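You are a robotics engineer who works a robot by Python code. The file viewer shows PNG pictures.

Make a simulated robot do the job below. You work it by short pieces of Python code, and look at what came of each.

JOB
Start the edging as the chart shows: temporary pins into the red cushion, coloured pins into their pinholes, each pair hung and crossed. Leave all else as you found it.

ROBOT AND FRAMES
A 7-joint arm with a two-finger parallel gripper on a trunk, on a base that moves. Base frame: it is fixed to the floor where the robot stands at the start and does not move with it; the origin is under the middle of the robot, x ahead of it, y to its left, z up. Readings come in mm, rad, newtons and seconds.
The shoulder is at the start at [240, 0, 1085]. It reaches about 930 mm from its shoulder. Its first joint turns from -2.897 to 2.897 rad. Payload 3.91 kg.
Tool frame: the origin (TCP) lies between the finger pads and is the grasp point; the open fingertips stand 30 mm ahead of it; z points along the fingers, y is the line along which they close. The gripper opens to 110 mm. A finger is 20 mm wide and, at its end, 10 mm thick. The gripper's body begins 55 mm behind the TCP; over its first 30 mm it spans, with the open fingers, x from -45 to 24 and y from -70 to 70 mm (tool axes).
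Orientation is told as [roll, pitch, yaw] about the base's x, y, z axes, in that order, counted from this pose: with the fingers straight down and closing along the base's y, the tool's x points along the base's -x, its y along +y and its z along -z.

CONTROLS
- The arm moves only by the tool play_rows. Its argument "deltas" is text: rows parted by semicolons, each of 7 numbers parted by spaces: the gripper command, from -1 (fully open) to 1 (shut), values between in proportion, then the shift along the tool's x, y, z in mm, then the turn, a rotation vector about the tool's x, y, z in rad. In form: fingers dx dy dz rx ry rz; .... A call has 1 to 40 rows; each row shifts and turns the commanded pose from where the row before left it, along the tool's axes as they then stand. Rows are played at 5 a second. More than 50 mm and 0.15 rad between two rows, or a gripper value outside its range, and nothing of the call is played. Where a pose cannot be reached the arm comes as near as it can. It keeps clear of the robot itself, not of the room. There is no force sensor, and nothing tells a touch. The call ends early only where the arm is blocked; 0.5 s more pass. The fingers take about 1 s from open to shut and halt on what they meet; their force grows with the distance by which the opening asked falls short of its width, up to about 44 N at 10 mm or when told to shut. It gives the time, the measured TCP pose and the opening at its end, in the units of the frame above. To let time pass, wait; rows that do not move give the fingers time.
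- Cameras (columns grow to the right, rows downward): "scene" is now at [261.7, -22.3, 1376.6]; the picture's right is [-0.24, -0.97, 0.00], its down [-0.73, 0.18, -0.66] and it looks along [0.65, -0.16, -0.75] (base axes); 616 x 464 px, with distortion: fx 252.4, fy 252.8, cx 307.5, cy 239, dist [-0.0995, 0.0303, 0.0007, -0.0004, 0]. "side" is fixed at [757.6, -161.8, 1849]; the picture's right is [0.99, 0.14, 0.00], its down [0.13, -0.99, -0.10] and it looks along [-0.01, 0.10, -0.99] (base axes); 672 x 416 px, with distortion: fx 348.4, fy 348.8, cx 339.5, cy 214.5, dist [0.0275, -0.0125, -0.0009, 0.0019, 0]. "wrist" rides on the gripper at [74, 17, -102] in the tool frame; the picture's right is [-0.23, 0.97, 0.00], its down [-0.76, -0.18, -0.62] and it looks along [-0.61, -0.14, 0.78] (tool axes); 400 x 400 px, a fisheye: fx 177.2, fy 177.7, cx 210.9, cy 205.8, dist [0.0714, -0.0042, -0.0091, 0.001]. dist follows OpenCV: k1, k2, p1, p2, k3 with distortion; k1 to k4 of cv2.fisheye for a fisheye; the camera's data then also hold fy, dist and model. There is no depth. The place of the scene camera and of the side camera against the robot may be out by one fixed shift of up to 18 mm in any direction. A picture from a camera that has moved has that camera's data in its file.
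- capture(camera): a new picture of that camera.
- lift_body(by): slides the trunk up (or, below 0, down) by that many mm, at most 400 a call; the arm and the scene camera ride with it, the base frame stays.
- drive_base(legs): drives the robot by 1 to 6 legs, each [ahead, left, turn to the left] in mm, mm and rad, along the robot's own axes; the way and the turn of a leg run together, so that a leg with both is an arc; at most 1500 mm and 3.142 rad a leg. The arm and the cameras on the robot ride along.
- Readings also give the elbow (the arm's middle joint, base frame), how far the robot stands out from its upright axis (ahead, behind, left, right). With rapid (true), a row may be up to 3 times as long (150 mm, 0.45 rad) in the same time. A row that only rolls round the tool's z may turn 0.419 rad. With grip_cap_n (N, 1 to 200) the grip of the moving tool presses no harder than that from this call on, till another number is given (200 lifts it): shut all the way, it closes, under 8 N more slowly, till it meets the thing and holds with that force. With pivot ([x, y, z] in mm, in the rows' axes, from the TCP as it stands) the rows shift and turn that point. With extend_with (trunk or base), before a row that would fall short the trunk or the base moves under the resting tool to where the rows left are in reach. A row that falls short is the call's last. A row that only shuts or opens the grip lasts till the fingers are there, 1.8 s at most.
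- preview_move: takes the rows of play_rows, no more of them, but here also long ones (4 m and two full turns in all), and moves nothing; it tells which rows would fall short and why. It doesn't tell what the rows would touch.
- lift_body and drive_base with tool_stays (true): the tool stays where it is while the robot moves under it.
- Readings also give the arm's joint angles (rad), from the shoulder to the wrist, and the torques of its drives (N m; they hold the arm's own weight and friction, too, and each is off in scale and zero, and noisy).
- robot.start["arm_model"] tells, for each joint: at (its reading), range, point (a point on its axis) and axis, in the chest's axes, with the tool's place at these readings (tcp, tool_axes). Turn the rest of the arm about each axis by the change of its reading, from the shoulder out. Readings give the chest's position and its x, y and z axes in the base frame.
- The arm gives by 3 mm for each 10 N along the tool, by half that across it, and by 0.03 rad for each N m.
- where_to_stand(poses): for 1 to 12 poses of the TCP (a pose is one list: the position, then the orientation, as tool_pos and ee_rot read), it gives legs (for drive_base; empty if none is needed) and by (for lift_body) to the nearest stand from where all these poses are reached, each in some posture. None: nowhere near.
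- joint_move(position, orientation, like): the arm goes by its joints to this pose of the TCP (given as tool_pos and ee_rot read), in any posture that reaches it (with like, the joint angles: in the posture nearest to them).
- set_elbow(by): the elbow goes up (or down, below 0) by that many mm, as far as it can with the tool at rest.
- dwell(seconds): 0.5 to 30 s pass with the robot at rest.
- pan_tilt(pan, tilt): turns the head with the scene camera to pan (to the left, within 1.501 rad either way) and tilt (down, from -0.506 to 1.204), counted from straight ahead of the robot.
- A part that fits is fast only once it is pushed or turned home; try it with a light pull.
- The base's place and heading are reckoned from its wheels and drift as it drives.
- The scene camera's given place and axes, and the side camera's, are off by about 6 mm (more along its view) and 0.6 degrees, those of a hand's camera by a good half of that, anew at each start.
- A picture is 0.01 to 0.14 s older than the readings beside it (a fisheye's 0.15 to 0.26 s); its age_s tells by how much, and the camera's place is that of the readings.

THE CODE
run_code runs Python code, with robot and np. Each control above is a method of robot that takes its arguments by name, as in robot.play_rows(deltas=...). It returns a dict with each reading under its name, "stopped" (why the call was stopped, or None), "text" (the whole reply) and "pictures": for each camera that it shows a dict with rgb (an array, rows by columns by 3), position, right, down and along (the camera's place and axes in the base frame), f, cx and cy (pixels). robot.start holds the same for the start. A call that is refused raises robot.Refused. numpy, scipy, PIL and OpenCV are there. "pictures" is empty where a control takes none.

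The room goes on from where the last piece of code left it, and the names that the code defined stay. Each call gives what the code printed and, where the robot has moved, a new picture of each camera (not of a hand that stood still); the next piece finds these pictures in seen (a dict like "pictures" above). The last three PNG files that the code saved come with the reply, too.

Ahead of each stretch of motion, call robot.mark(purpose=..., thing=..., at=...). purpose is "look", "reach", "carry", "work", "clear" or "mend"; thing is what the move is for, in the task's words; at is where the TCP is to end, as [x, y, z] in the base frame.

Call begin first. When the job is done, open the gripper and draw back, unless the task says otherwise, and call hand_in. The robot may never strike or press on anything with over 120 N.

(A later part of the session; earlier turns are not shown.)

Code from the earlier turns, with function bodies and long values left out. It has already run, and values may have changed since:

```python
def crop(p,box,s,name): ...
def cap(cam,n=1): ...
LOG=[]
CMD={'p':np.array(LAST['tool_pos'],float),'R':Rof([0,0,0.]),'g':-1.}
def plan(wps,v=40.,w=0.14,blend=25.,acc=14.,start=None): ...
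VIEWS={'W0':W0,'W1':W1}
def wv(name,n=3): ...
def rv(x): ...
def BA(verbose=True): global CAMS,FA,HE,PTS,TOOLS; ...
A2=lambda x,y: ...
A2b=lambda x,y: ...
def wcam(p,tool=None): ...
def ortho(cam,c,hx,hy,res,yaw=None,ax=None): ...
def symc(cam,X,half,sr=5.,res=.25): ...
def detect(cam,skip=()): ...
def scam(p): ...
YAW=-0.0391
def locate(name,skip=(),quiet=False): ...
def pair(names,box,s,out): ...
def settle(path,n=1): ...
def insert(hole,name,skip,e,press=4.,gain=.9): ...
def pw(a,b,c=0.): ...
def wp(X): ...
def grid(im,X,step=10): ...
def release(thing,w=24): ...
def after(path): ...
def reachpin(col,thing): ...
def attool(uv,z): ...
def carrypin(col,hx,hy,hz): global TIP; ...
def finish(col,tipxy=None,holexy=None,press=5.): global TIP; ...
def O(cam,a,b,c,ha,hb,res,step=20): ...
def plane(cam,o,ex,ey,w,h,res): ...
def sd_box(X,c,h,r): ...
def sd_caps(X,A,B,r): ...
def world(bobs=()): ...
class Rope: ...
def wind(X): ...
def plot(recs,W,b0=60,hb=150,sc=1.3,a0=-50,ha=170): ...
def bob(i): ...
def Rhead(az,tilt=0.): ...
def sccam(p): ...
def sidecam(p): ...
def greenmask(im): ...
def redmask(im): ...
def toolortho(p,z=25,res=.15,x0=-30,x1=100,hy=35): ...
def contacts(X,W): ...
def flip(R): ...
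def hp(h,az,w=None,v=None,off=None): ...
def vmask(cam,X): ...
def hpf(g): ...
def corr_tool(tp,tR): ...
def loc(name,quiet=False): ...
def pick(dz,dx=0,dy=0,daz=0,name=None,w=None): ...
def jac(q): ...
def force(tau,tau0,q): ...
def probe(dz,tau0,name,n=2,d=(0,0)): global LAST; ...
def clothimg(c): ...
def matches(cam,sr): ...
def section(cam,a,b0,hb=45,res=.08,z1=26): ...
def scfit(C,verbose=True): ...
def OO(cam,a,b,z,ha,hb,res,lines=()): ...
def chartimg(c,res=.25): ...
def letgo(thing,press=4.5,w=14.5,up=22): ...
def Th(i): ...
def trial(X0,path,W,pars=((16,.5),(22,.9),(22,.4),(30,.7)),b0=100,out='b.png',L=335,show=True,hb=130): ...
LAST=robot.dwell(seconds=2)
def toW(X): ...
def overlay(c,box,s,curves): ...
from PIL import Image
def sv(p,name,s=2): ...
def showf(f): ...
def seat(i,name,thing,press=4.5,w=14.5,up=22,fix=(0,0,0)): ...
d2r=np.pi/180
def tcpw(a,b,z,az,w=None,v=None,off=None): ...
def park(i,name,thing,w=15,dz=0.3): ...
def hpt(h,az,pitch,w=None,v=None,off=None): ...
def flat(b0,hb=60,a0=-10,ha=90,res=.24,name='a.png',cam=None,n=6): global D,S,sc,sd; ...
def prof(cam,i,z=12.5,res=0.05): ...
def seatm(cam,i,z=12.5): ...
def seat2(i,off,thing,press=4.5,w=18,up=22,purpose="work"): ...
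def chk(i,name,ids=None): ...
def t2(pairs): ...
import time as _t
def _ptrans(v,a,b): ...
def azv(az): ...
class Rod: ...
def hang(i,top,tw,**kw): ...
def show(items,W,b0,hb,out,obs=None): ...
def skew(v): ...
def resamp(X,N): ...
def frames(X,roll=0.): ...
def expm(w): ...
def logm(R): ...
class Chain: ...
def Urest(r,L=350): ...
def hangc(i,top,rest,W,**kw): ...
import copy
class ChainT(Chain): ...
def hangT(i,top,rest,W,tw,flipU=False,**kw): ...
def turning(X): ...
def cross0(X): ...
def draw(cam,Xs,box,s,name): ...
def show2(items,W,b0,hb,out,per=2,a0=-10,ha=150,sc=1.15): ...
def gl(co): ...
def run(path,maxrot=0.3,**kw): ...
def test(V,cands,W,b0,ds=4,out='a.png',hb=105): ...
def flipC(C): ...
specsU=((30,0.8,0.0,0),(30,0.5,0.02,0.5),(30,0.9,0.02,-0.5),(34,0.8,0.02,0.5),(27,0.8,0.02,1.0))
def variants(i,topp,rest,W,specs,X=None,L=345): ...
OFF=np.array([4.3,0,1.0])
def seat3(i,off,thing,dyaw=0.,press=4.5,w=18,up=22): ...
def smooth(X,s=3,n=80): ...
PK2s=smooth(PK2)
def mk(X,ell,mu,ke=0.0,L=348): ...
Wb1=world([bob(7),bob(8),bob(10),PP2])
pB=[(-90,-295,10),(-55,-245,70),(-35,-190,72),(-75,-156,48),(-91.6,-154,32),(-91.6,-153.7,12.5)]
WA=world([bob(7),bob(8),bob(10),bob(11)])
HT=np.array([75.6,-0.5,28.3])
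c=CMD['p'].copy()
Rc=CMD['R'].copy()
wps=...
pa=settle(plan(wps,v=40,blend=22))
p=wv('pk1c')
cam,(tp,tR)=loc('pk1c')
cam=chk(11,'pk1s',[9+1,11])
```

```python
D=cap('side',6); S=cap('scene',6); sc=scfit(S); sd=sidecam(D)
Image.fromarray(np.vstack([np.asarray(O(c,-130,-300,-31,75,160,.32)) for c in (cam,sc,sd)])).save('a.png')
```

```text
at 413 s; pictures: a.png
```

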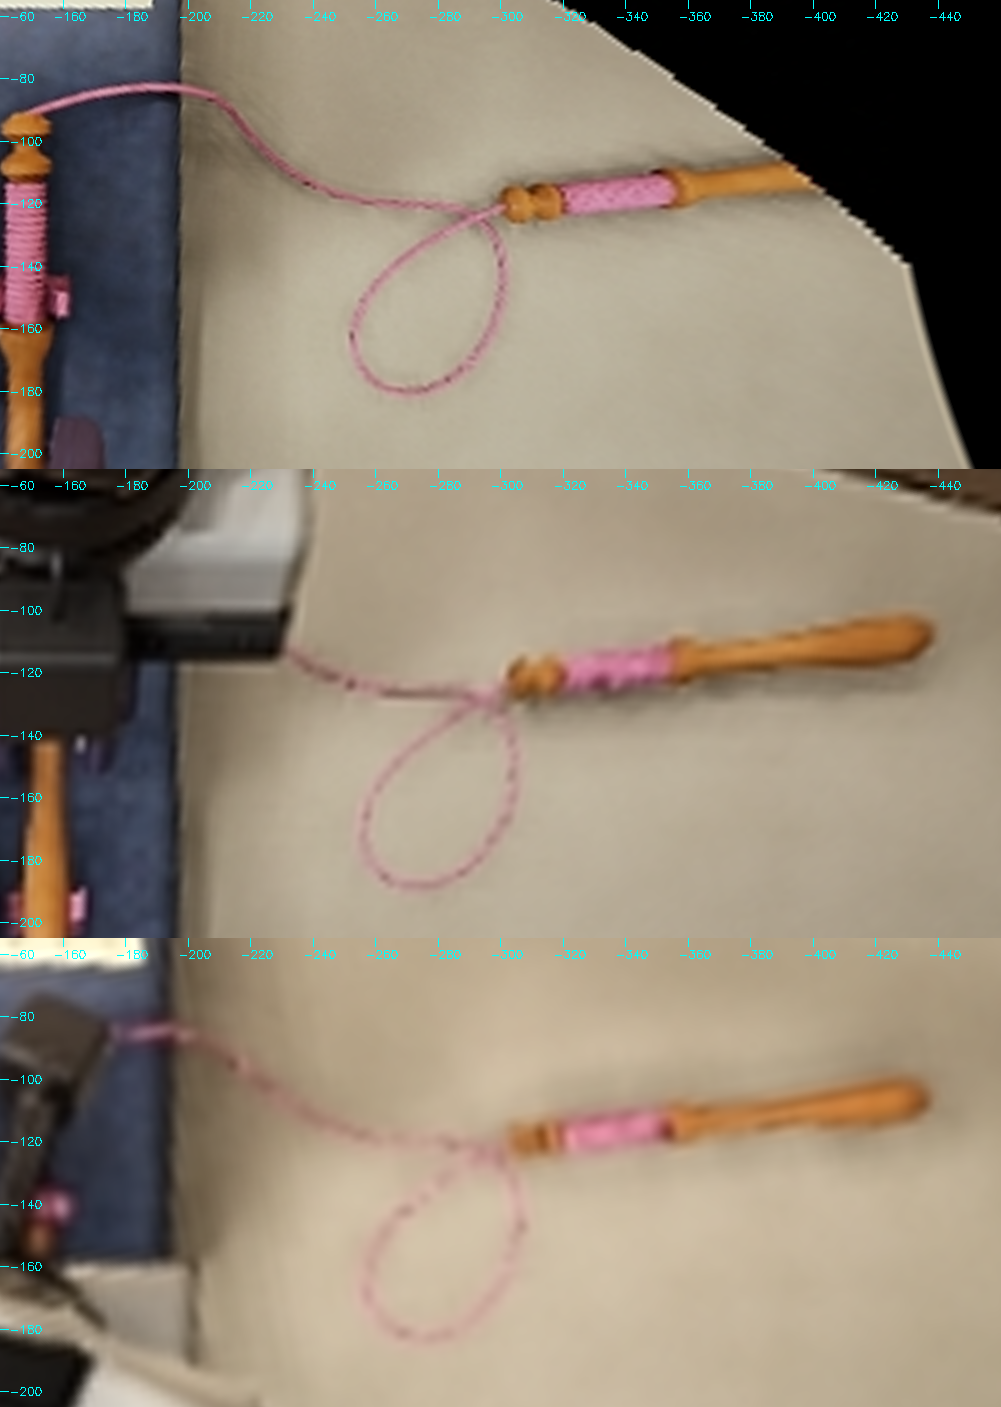

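```python
c1,R1_=VIEWS['pk1g']['cmd']
g2=c1+R1_@np.array([-0.6,-26.2,0])
print(g2,wp(g2))
wps=[tcpw(-166,-162,82,2*d2r,18,30),tcpw(-140,-270,84,50*d2r,17,48),(g2+[-3,8,62],R1_,17,42),(g2+[0,0,30],R1_,17,22)]
pa=settle(plan(wps,v=45,blend=26)); print(len(pa))
for q in pa: print(np.round(wp(q[0]),1),round(q[2],2))
robot.mark(purpose="reach",thing="second pink bobbin",at=list(g2+OFF))
run(pa,maxrot=1.8)
p=wv('pk2h'); print(wp(np.array(LAST['tool_pos'])))
Image.fromarray(toolortho(p,55.5,.16,-70,110,50)).save('a.png')
```

```text
[ 713.64 -305.35  827.75] [-115.31 -382.74   -6.3 ]
18
[-171.4 -156.4   66.9] 0.67
[-169.6 -165.1   79.6] 0.67
[-166.9 -176.4   81.3] 0.68
[-162.9 -193.    81.6] 0.68
[-158.7 -210.4   81.9] 0.68
[-154.5 -227.8   82.2] 0.68
[-150.3 -245.2   82.5] 0.69
[-146.1 -262.5   82. ] 0.69
[-142.  -279.7   79.9] 0.69
[-137.6 -297.6   75.9] 0.69
[-133.2 -315.4   71.2] 0.69
[-128.8 -333.2   66.6] 0.69
[-124.5 -351.1   61.9] 0.69
[-120.6 -366.6   57.2] 0.69
[-118.  -376.    47.7] 0.69
[-116.  -381.2   30. ] 0.69
[-115.3 -382.7   23.7] 0.69
[-115.3 -382.7   23.7] 0.69
t 416.4 rows 18 cmd [ 713.64 -305.35  857.75] err [-3.54  1.15  2.85] rot err(mrad) [-4.99 -0.27 -3.35] grip 17.8 q [1.635, 1.55, -1.606, 2.042, -1.609, 1.552, -1.218] tau [-0.6, 13.44, 9.5, -0.15, -0.02, -0.06, 0.02] stop None
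[-118.89 -381.73   26.55]
at 416 s; pictures: scene, wrist, side, a.png
```

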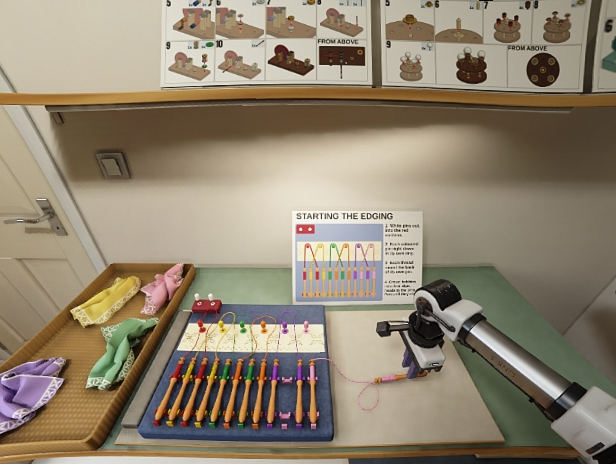

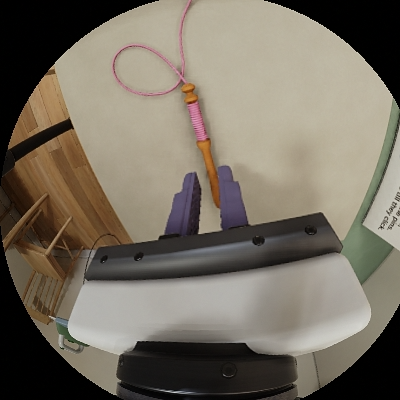

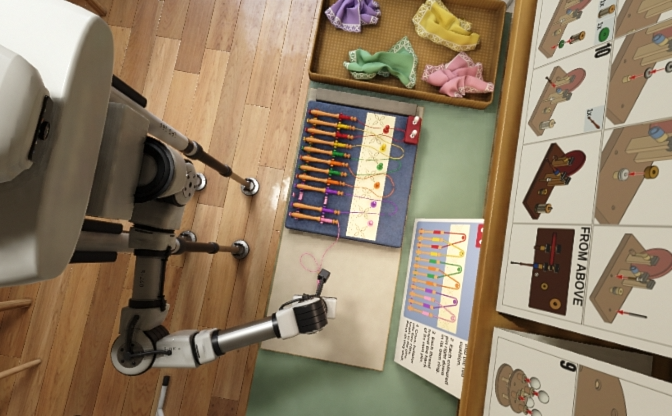

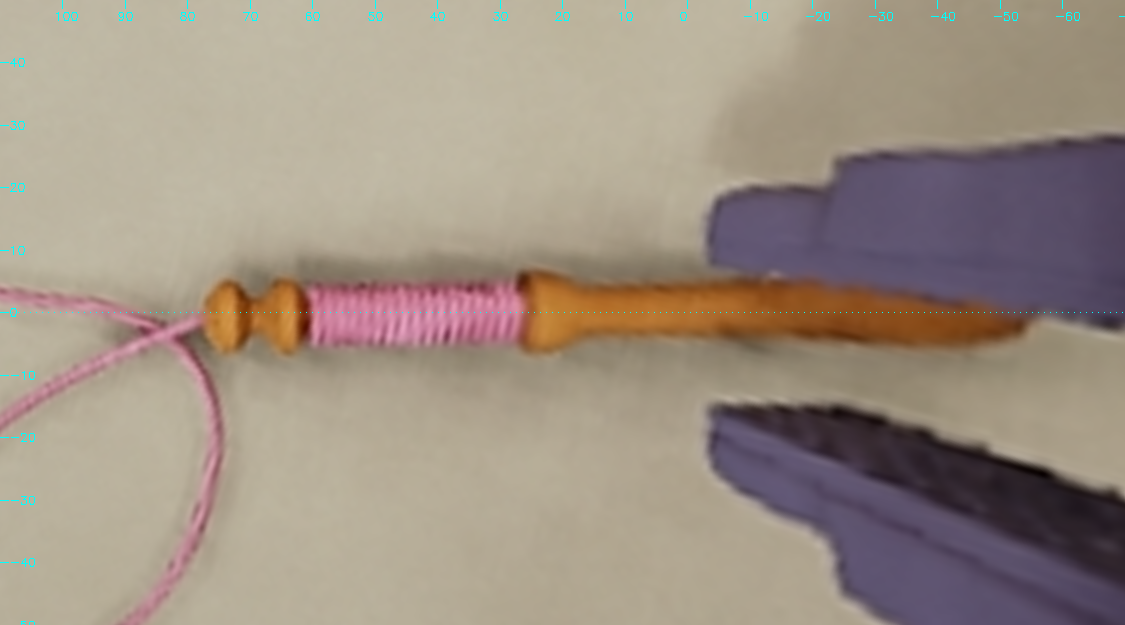

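```python
flat(-110,hb=95,a0=-15,ha=105,res=.3,name='a.png')
PKr=PK2s[::-1].copy()   # rest shape from B (P1) to A (P2)
Xnow=np.array([(-91.6,-153.7,12.5),(-86,-175,8),(-84,-194,1.5),(-92,-212,-12),(-104,-226,-28),(-114,-241,-36),(-120,-262,-37),(-122,-282,-37),(-126,-296,-37),(-138,-304,-37),(-152,-304,-37),(-168,-297,-37),(-180,-285,-37),(-182,-272,-37),(-176,-260,-37),(-163,-255,-37),(-148,-260,-37),(-135,-272,-36),(-126,-287,-34),(-120,-301,-31)],float)
print(np.linalg.norm(np.diff(smooth(Xnow),axis=0),axis=1).sum())
t0=_t.time(); VP=[]; items=[]
topP=(-55,-180,288)
for ell,mu,ke,tw in specsU:
    C=mk(PK2s,ell,mu,ke=0.,L=345); C.move([tuple(PK2s[-1])],Wb1); C.move(pB,Wb1,ds=4)
    C=flipC(C); C.tau=np.zeros(2); C.ke=ke*C.k; C.raw=C.rawt(C.R); rec=[smooth(Xnow),C.X.copy()]
    C.move([(-118,-298,10),(-95,-250,150),topP],WA,rec=rec,ds=4)
    if tw: C.addtw(tw,WA)
    C.move([topP]*2,WA); VP.append(C); items.append((f'{ell} top t{turning(C.X):.0f}',rec))
print(_t.time()-t0)
show2(items,WA,-230,110,'b.png',per=5,a0=-100,ha=120,sc=1.1)
```

```text
339.18525596714295
23.833725929260254
at 416 s; pictures: a.png, b.png
```

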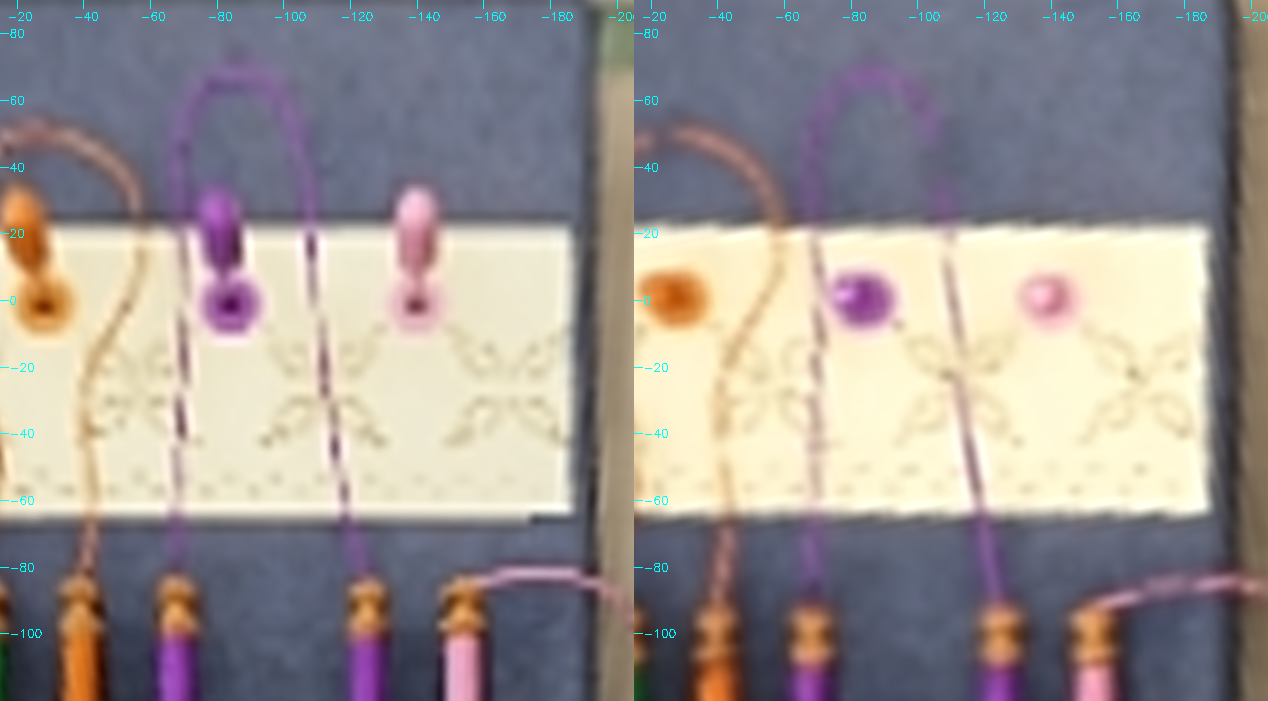

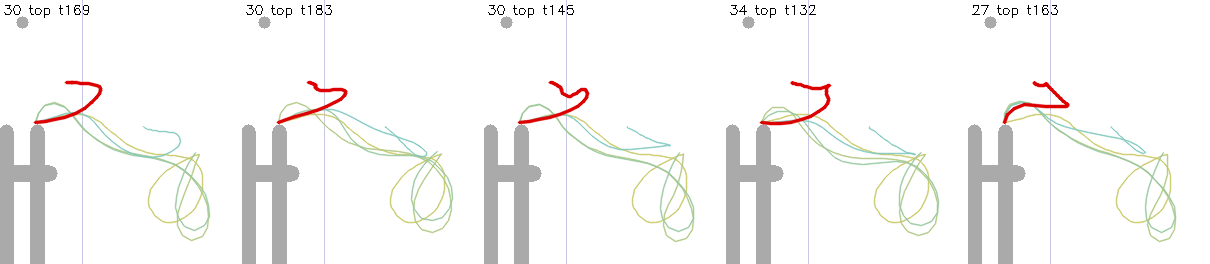

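```python
tail=[(-91.6,-98,32),(-91.6,-97.7,12.5)]
cA={'a':[(25,-160,275),(70,-158,225),(62,-152,182),(25,-122,165),(-15,-112,135),(-40,-112,88),(-68,-103,49)]+tail,
    'b':[(25,-152,275),(70,-156,222),(62,-153,182),(25,-126,165),(-15,-116,135),(-42,-112,88),(-70,-102,49)]+tail,
    'c':[(20,-150,278),(68,-158,225),(64,-156,185),(28,-128,165),(-15,-118,135),(-45,-110,88),(-72,-100,49)]+tail}
PURP=np.array([(-91,-126),(-60,-118),(-20,-112),(20,-109),(50,-105),(64,-95),(68,-85),(62,-73),(45,-68),(0,-70),(-91,-70)],float)
items=[]; t0=_t.time()
for nm,pp in cA.items():
    for C in VP:
        C=copy.deepcopy(C); rec=[np.c_[PURP,np.zeros(len(PURP))]]; C.move(pp,WA,ds=4); rec.append(C.X.copy())
        items.append((f'{nm} t{turning(C.X):.0f} z{C.X[6:-8,2].max():.0f} {cross0(C.X)}',rec))
print(_t.time()-t0)
show2(items,WA,-130,80,'b.png',per=5,a0=-10,ha=115,sc=1.5)
```

```text
43.59881043434143
at 416 s; pictures: b.png
```

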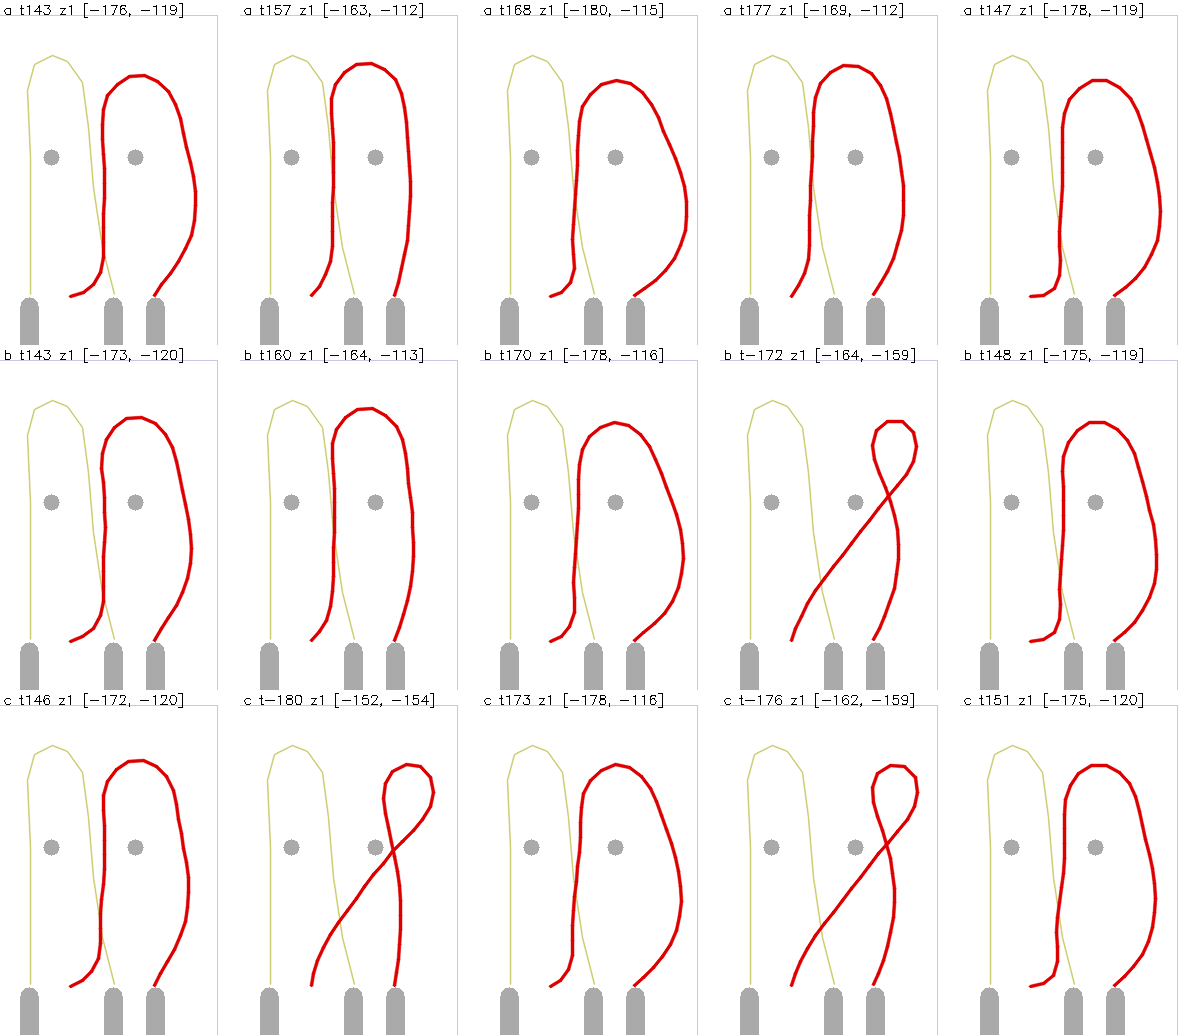

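```python
cA={'d':[(25,-168,288),(72,-171,228),(62,-163,182),(25,-129,165),(-15,-120,135),(-42,-115,88),(-70,-102,49)]+tail,
    'e':[(25,-165,290),(72,-165,228),(62,-156,182),(28,-124,165),(-10,-124,138),(-40,-120,88),(-68,-104,49)]+tail,
    'f':[(20,-170,295),(76,-176,232),(66,-168,184),(28,-130,165),(-12,-120,138),(-42,-113,88),(-70,-101,49)]+tail}
def runc(cA,V,name='b.png'):
    items=[]; t0=_t.time(); out={}
    for nm,pp in cA.items():
        out[nm]=[]
        for C in V:
            C=copy.deepcopy(C); rec=[np.c_[PURP,np.zeros(len(PURP))]]; C.move(pp,WA,ds=4); rec.append(C.X.copy()); out[nm].append(C)
            items.append((f'{nm} t{turning(C.X):.0f} z{C.X[6:-8,2].max():.0f} {cross0(C.X)}',rec))
    print(_t.time()-t0)
    show2(items,WA,-130,80,name,per=len(V),a0=-10,ha=115,sc=1.5); return out
_=runc(cA,VP)
```

```text
43.640318155288696
at 416 s; pictures: b.png
```

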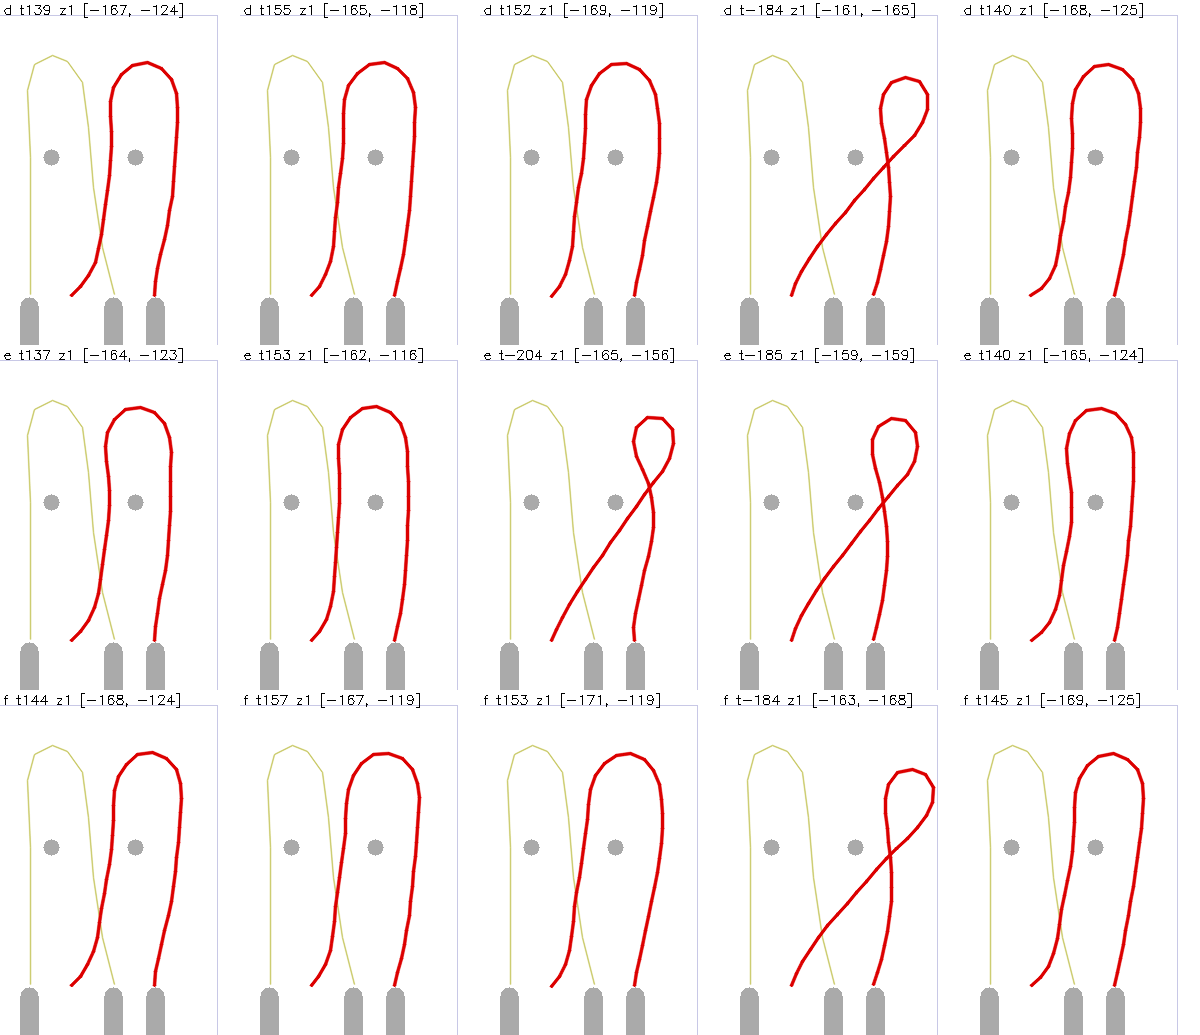

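```python
cA={'g':[(25,-176,282),(72,-176,228),(64,-156,188),(26,-120,168),(-15,-114,135),(-42,-114,88),(-70,-102,49)]+tail,
    'h':[(25,-172,278),(70,-168,226),(62,-157,182),(25,-121,165),(-15,-113,135),(-42,-114,88),(-70,-102,49)]+tail,
    'i':[(25,-182,284),(74,-180,232),(66,-152,196),(28,-118,170),(-12,-116,136),(-42,-116,88),(-70,-102,49)]+tail}
_=runc(cA,VP)
```

```text
44.77416253089905
at 416 s; pictures: b.png
```

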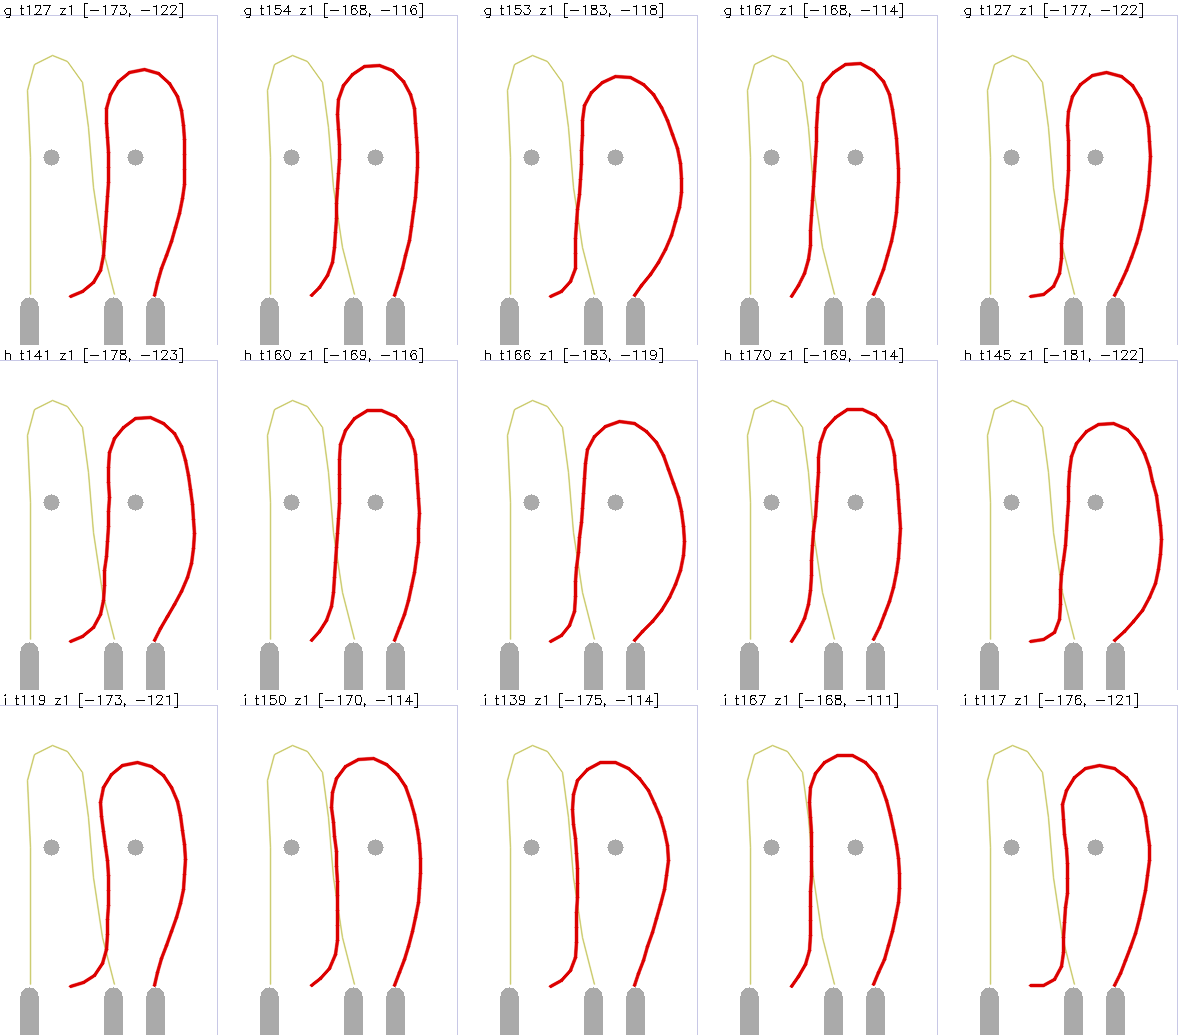

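```python
for c_,r_ in LOG[-14:]:
    Rr=c_['R']; az_=np.degrees(np.arctan2(Rr[1,0],Rr[0,0])-YAW)
    print(r_['time'],np.round(wp(c_['p']+Rr@HT+OFF)),round(az_),np.round(c_['p']))
pick(30.1,dx=1.3,dy=0.,daz=0.006,name='pk2g',w=16)
print(wp(np.array(LAST['tool_pos'])))
```

```text
378.2 [ -92. -125.   35.] 0 [667. -46. 896.]
381.9 [  -7. -372.   -5.] -90 [ 820. -223.  856.]
383.8 [  -6. -372.  -33.] -90 [ 821. -223.  829.]
387.6 [ -55. -118.  292.] 0 [ 704.  -40. 1153.]
395.0 [-15. -52. 135.] 0 [747.  24. 996.]
397.3 [-93. -69.  32.] 0 [669.  10. 894.]
398.5 [-93. -69.   7.] 0 [668.  10. 868.]
399.9 [-93. -69.  33.] 0 [668.  10. 894.]
403.7 [ -94. -299.   -2.] 95 [ 738. -298.  859.]
405.9 [ -93. -304.  -34.] 95 [ 740. -303.  828.]
409.7 [ -92. -153.   32.] 0 [666. -74. 893.]
411.1 [ -92. -153.    7.] 0 [666. -74. 868.]
412.6 [ -92. -153.   34.] 0 [666. -74. 895.]
416.4 [-119. -307.   -4.] 95 [ 714. -305.  858.]
t 418.8 rows 6 cmd [ 713.56 -304.05  827.65] err [-4.56  1.75  1.25] rot err(mrad) [-3.99 -0.25  2.65] grip 7.8 q [1.635, 1.496, -1.662, 2.039, -1.682, 1.525, -1.227] tau [0.16, 12.98, 9.27, 0.52, -0.04, -0.03, -0.01] stop None
[-120.06 -379.87   -5.15]
at 419 s; pictures: scene, wrist, side, a.png
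```

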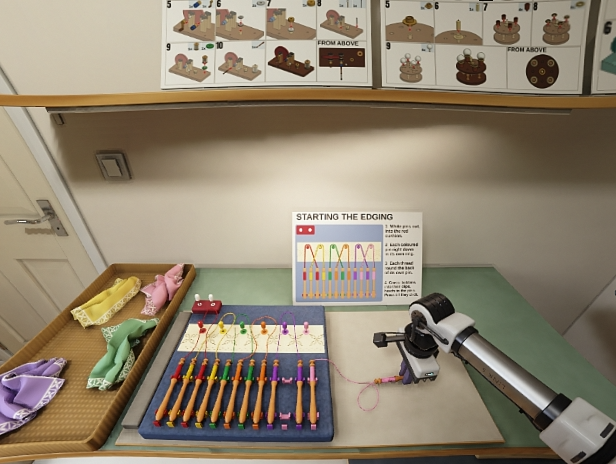

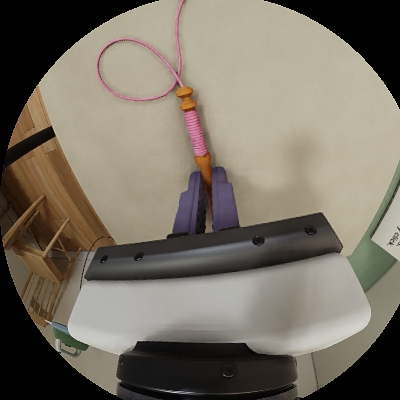

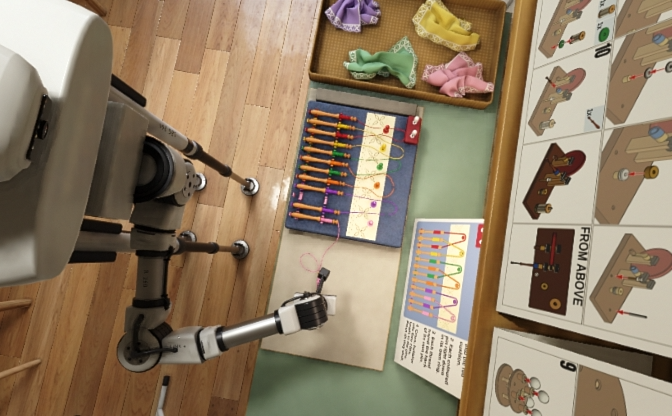

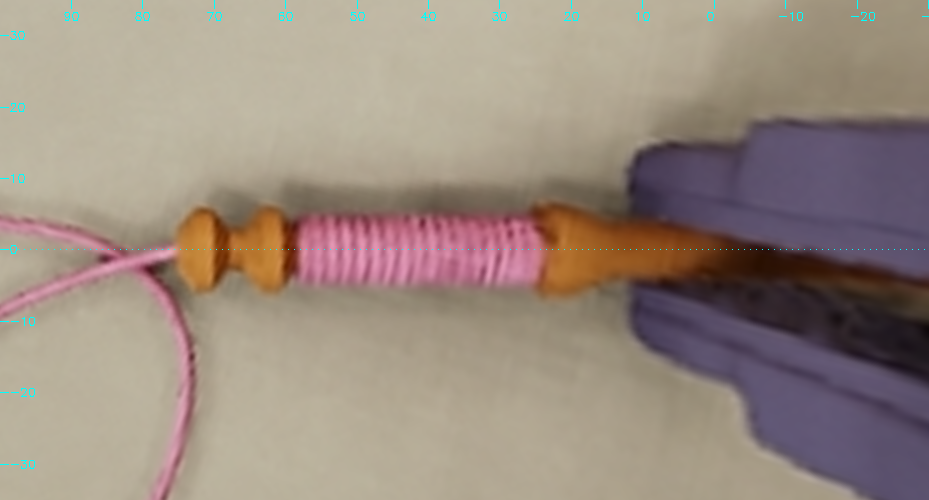

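```python
HT=np.array([75.2,-0.1,28.1])
c=CMD['p'].copy(); Rc=CMD['R'].copy()
wps=[(c+[1,2,40],Rc,None,30),hp((-95,-250,150),58*d2r,None,42),hp(topP,0,None,36)]
pa=settle(plan(wps,v=40,blend=25)); print(len(pa))
for q in pa:
    h=wp(q[0]+q[1]@HT+OFF); print(np.round(h),round(np.linalg.norm(h-Th(11))),np.round(q[0]))
robot.mark(purpose="carry",thing="second pink bobbin: thread round the back of the pink pin, then to its clip",at=list(pw(*Th(9))-Rhead(0)@HT))
run(pa,maxrot=1.8)
p=wv('pk2t'); crop(p,(0,0,400,400),2.5,'b.png')
S=cap('scene',4); crop(S,(250,130,440,430),4,'a.png')
```

```text
17
[-119. -306.  -27.] 160 [ 714. -304.  834.]
[-118. -305.   -6.] 155 [ 714. -303.  855.]
[-115. -298.   20.] 146 [ 712. -296.  881.]
[-110. -285.   50.] 137 [ 708. -282.  911.]
[-105. -273.   80.] 137 [ 703. -268.  941.]
[-100. -262.  110.] 146 [ 699. -254.  971.]
[ -96. -252.  140.] 161 [ 694. -240. 1001.]
[ -89. -242.  162.] 174 [ 694. -224. 1023.]
[ -81. -231.  181.] 185 [ 695. -206. 1042.]
[ -73. -220.  200.] 199 [ 696. -188. 1061.]
[ -67. -211.  218.] 215 [ 697. -170. 1080.]
[ -62. -202.  237.] 232 [ 699. -151. 1098.]
[ -58. -193.  256.] 249 [ 700. -133. 1117.]
[ -56. -186.  274.] 265 [ 701. -116. 1135.]
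[ -55. -182.  284.] 276 [ 702. -106. 1146.]
[ -55. -180.  288.] 279 [ 702. -102. 1149.]
[ -55. -180.  288.] 279 [ 702. -102. 1149.]
t 422.4 rows 17 cmd [ 702.38 -102.28 1149.15] err [-1.28  2.48  1.95] rot err(mrad) [-6.03 -0.76 -1.49] grip 7.8 q [1.314, 2.004, -1.04, 2.026, -0.939, 1.803, 0.942] tau [0.29, 9.7, 7.02, -4.21, -0.07, -0.08, -0.05] stop None
at 423 s; pictures: scene, wrist, side, b.png, a.png
```

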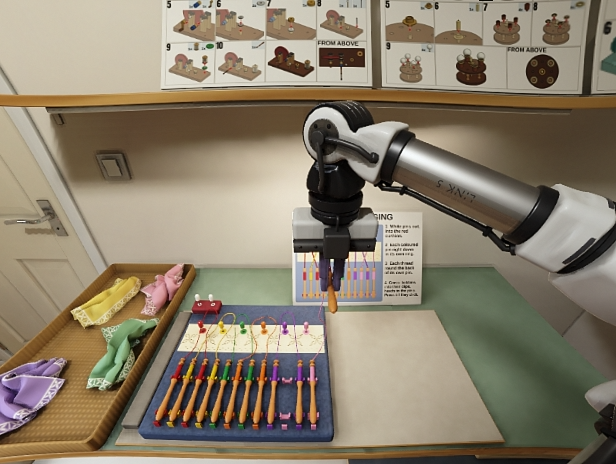

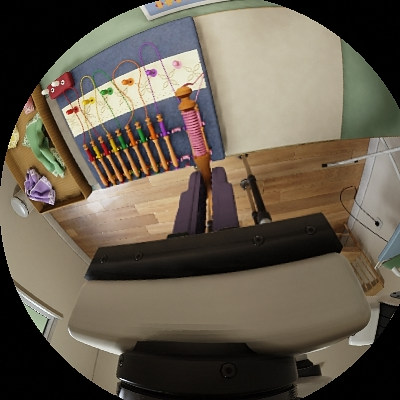

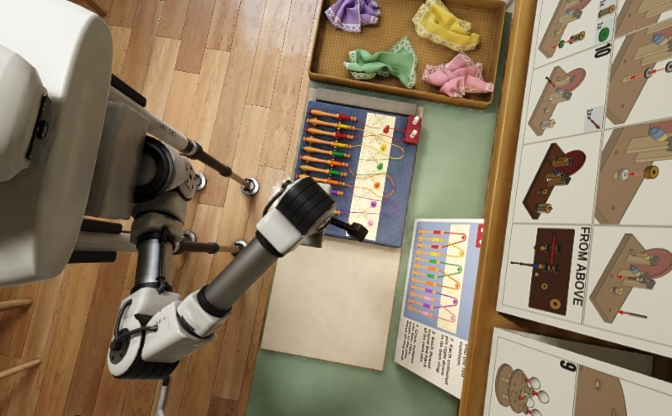

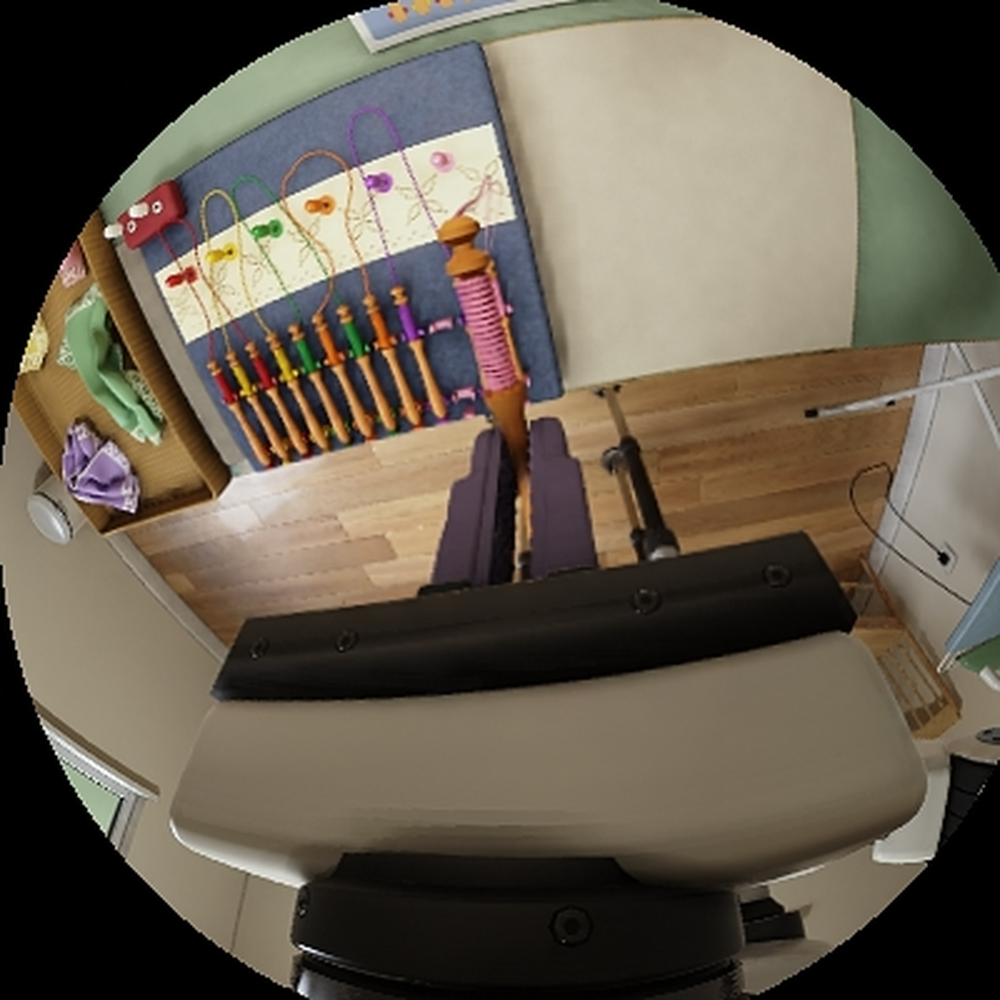

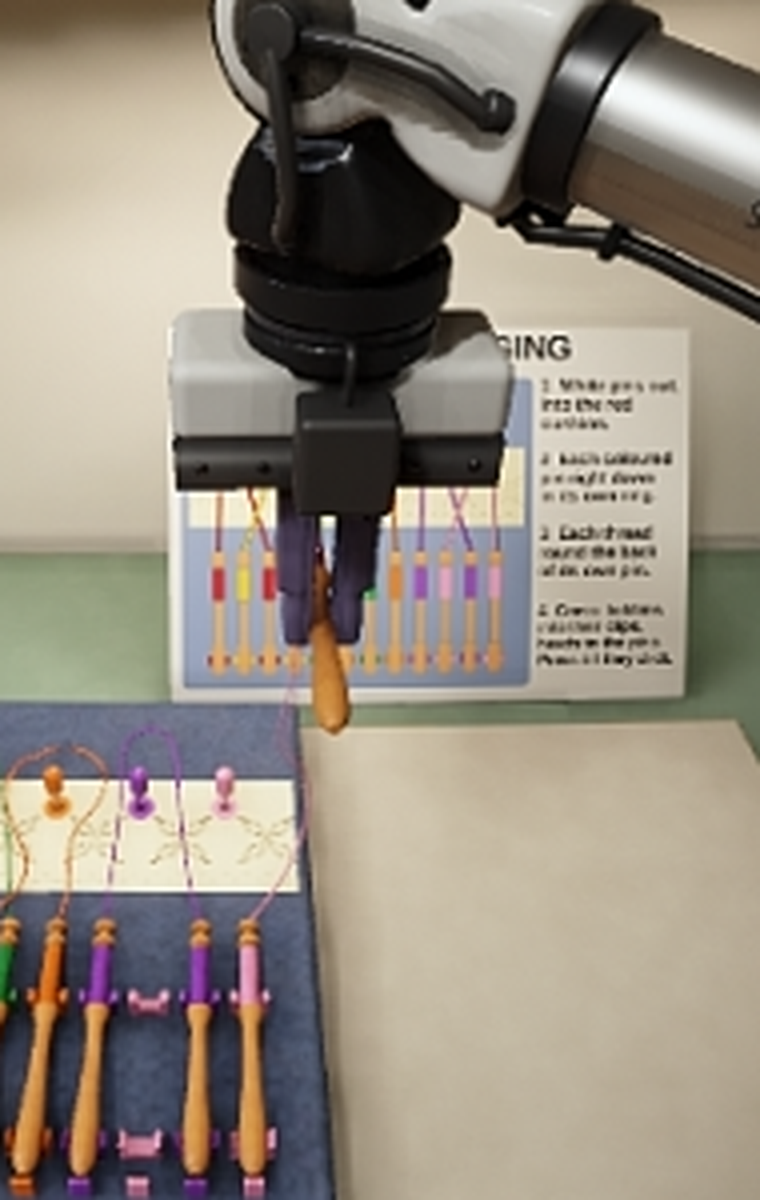

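```python
cam,(tp,tR)=loc('pk2t'); print(wp(tp+tR@HT))
S=cap('scene',8); sc=scfit(S)
crop(VIEWS['pk2t'],(160,50,230,130),10,'c.png')
draw(cam,[C.X for C in VP],(160,50,230,130),10,'b.png')
draw(sc,[C.X for C in VP],(295,270,345,370),10,'a.png')
```

```text
pk2t n 6 corr [ 0.67  0.83  0.38  0.49 -0.38 -0.24] rms 0.15 tcp(pillow) [-128.74 -178.7   317.44] rot-cmd [-5.55 -1.13 -1.74] act-cmd [5.81 1.34 2.34]
[ -53.5  -178.89  289.44]
at 424 s; pictures: c.png, b.png, a.png
```

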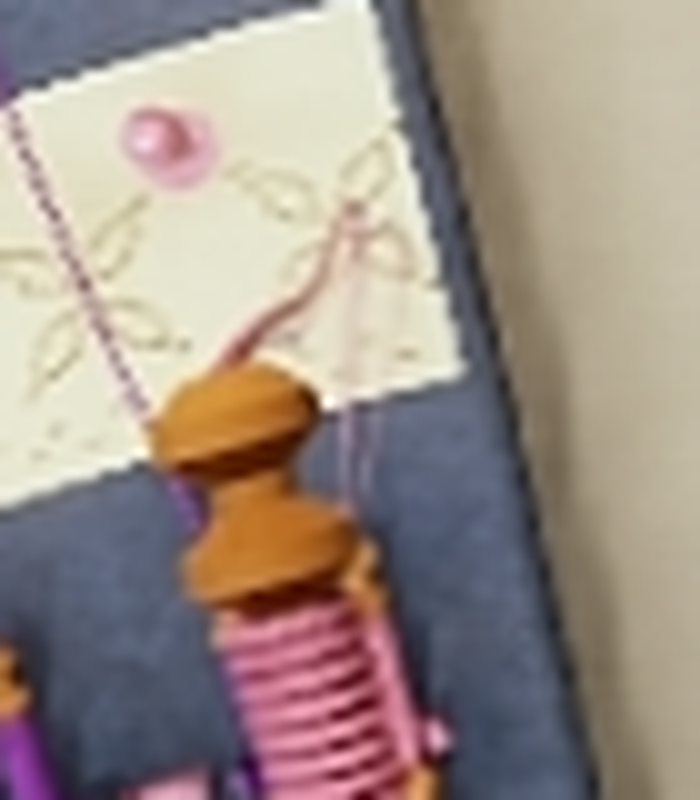

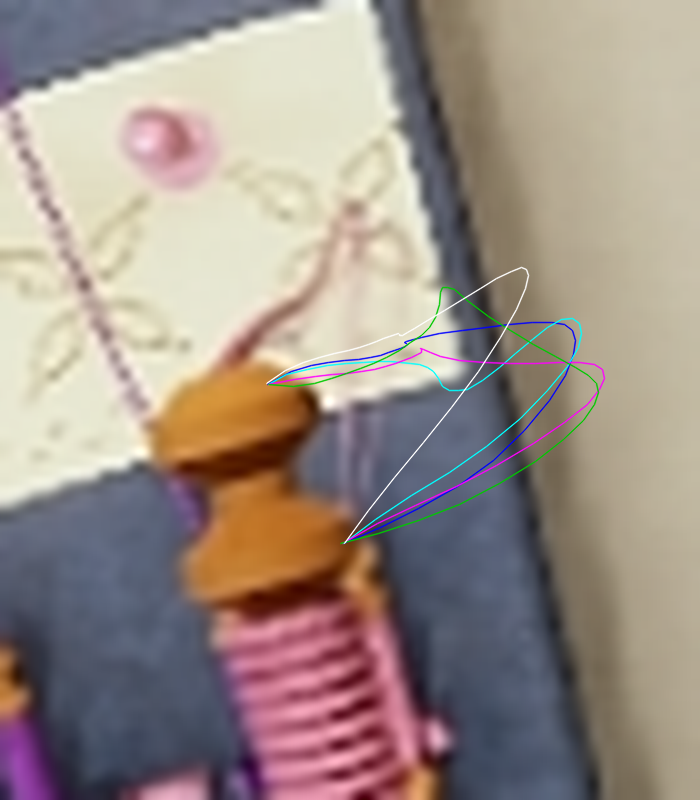

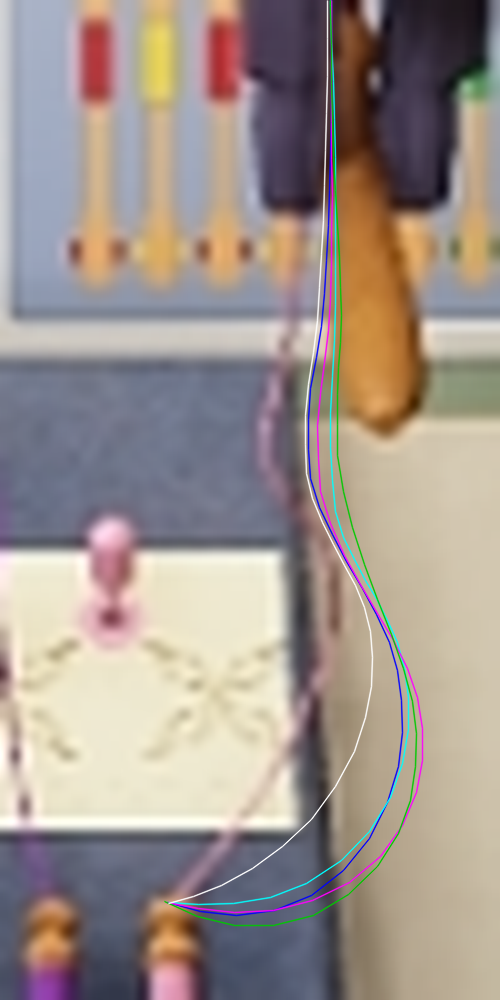

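```python
topA=(-53.5,-178.9,289.4)
Xi=[(-91.6,-153.7,12.5),(-62,-170,10),(-38,-183,25),(-32,-186,65),(-45,-177,130),topA]
VQ=[]; t0=_t.time()
for ell,mu,ke,tw,L in ((30,.8,0.,0,338),(27,.8,0.,0,335),(33,.8,0.,0,335),(30,.8,.02,.5,338),(30,.8,.02,-.5,338)):
    C=ChainT(smooth(Xi,s=0),PKr,ke=ke,ell=ell,mu=mu,L=L); C.tau=np.zeros(2); C.move([topA]*2,WA)
    if tw: C.addtw(tw,WA)
    C.move([topA]*4,WA); VQ.append(C); print(np.round(C.X[[2,4,6,8,11,15,20]]).tolist())
print(_t.time()-t0)
draw(cam,[C.X for C in VQ],(160,50,230,130),10,'b.png')
draw(sc,[C.X for C in VQ],(295,270,345,370),10,'a.png')
```

```text
[[-77.0, -162.0, 3.0], [-62.0, -173.0, 2.0], [-48.0, -182.0, 11.0], [-42.0, -188.0, 29.0], [-40.0, -189.0, 57.0], [-46.0, -182.0, 95.0], [-52.0, -176.0, 142.0]]
[[-77.0, -162.0, 3.0], [-62.0, -172.0, 2.0], [-49.0, -181.0, 12.0], [-43.0, -186.0, 30.0], [-42.0, -187.0, 58.0], [-47.0, -181.0, 96.0], [-52.0, -177.0, 143.0]]
[[-78.0, -164.0, 4.0], [-63.0, -175.0, 4.0], [-50.0, -184.0, 15.0], [-44.0, -190.0, 32.0], [-42.0, -191.0, 60.0], [-47.0, -182.0, 97.0], [-53.0, -175.0, 143.0]]
[[-78.0, -163.0, 3.0], [-62.0, -173.0, 2.0], [-48.0, -182.0, 11.0], [-41.0, -186.0, 29.0], [-39.0, -188.0, 57.0], [-46.0, -181.0, 95.0], [-53.0, -177.0, 142.0]]
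[[-78.0, -163.0, 3.0], [-62.0, -174.0, 1.0], [-49.0, -184.0, 11.0], [-43.0, -190.0, 28.0], [-42.0, -191.0, 57.0], [-42.0, -182.0, 95.0], [-42.0, -177.0, 142.0]]
2.5117595195770264
at 424 s; pictures: b.png, a.png
```

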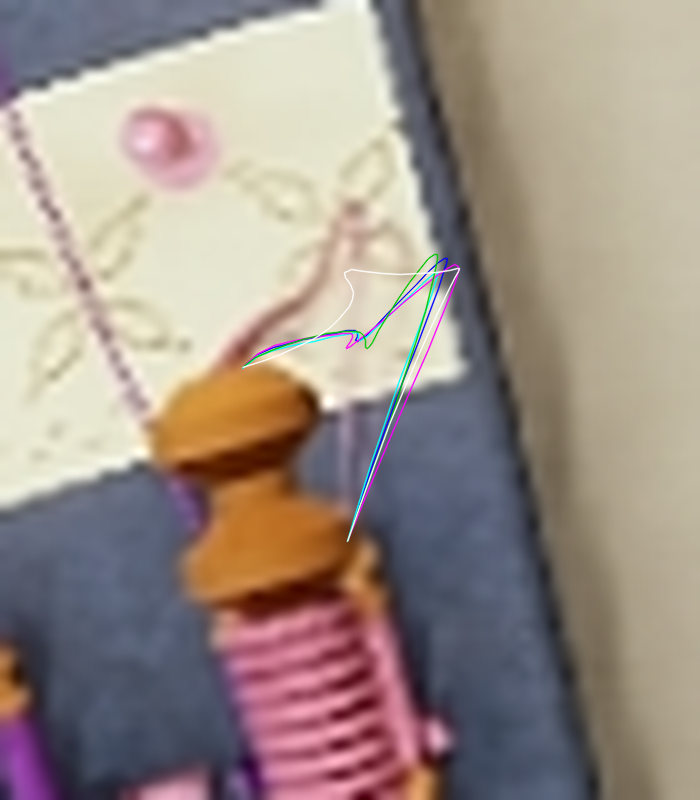

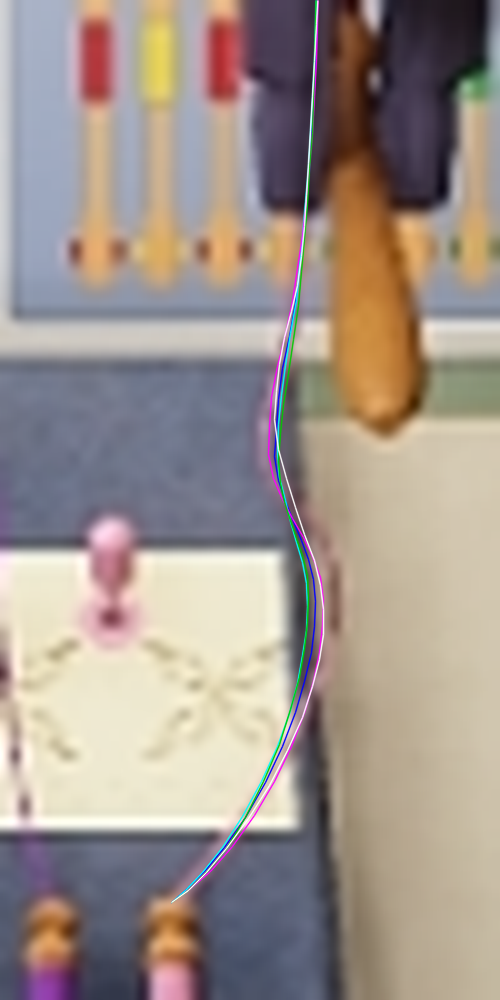

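```python
cA={'g2':[(25,-177,283),(72,-177,228),(64,-158,188),(26,-122,168),(-15,-116,135),(-42,-114,88),(-70,-102,49)]+tail,
    'j':[(25,-182,280),(70,-180,226),(62,-162,184),(25,-124,165),(-15,-117,135),(-42,-114,88),(-70,-102,49)]+tail,
    'k':[(25,-186,274),(70,-180,222),(62,-165,180),(25,-124,162),(-15,-115,133),(-42,-112,86),(-70,-101,49)]+tail}
_=runc(cA,VQ)
```

```text
41.69249367713928
at 424 s; pictures: b.png
```

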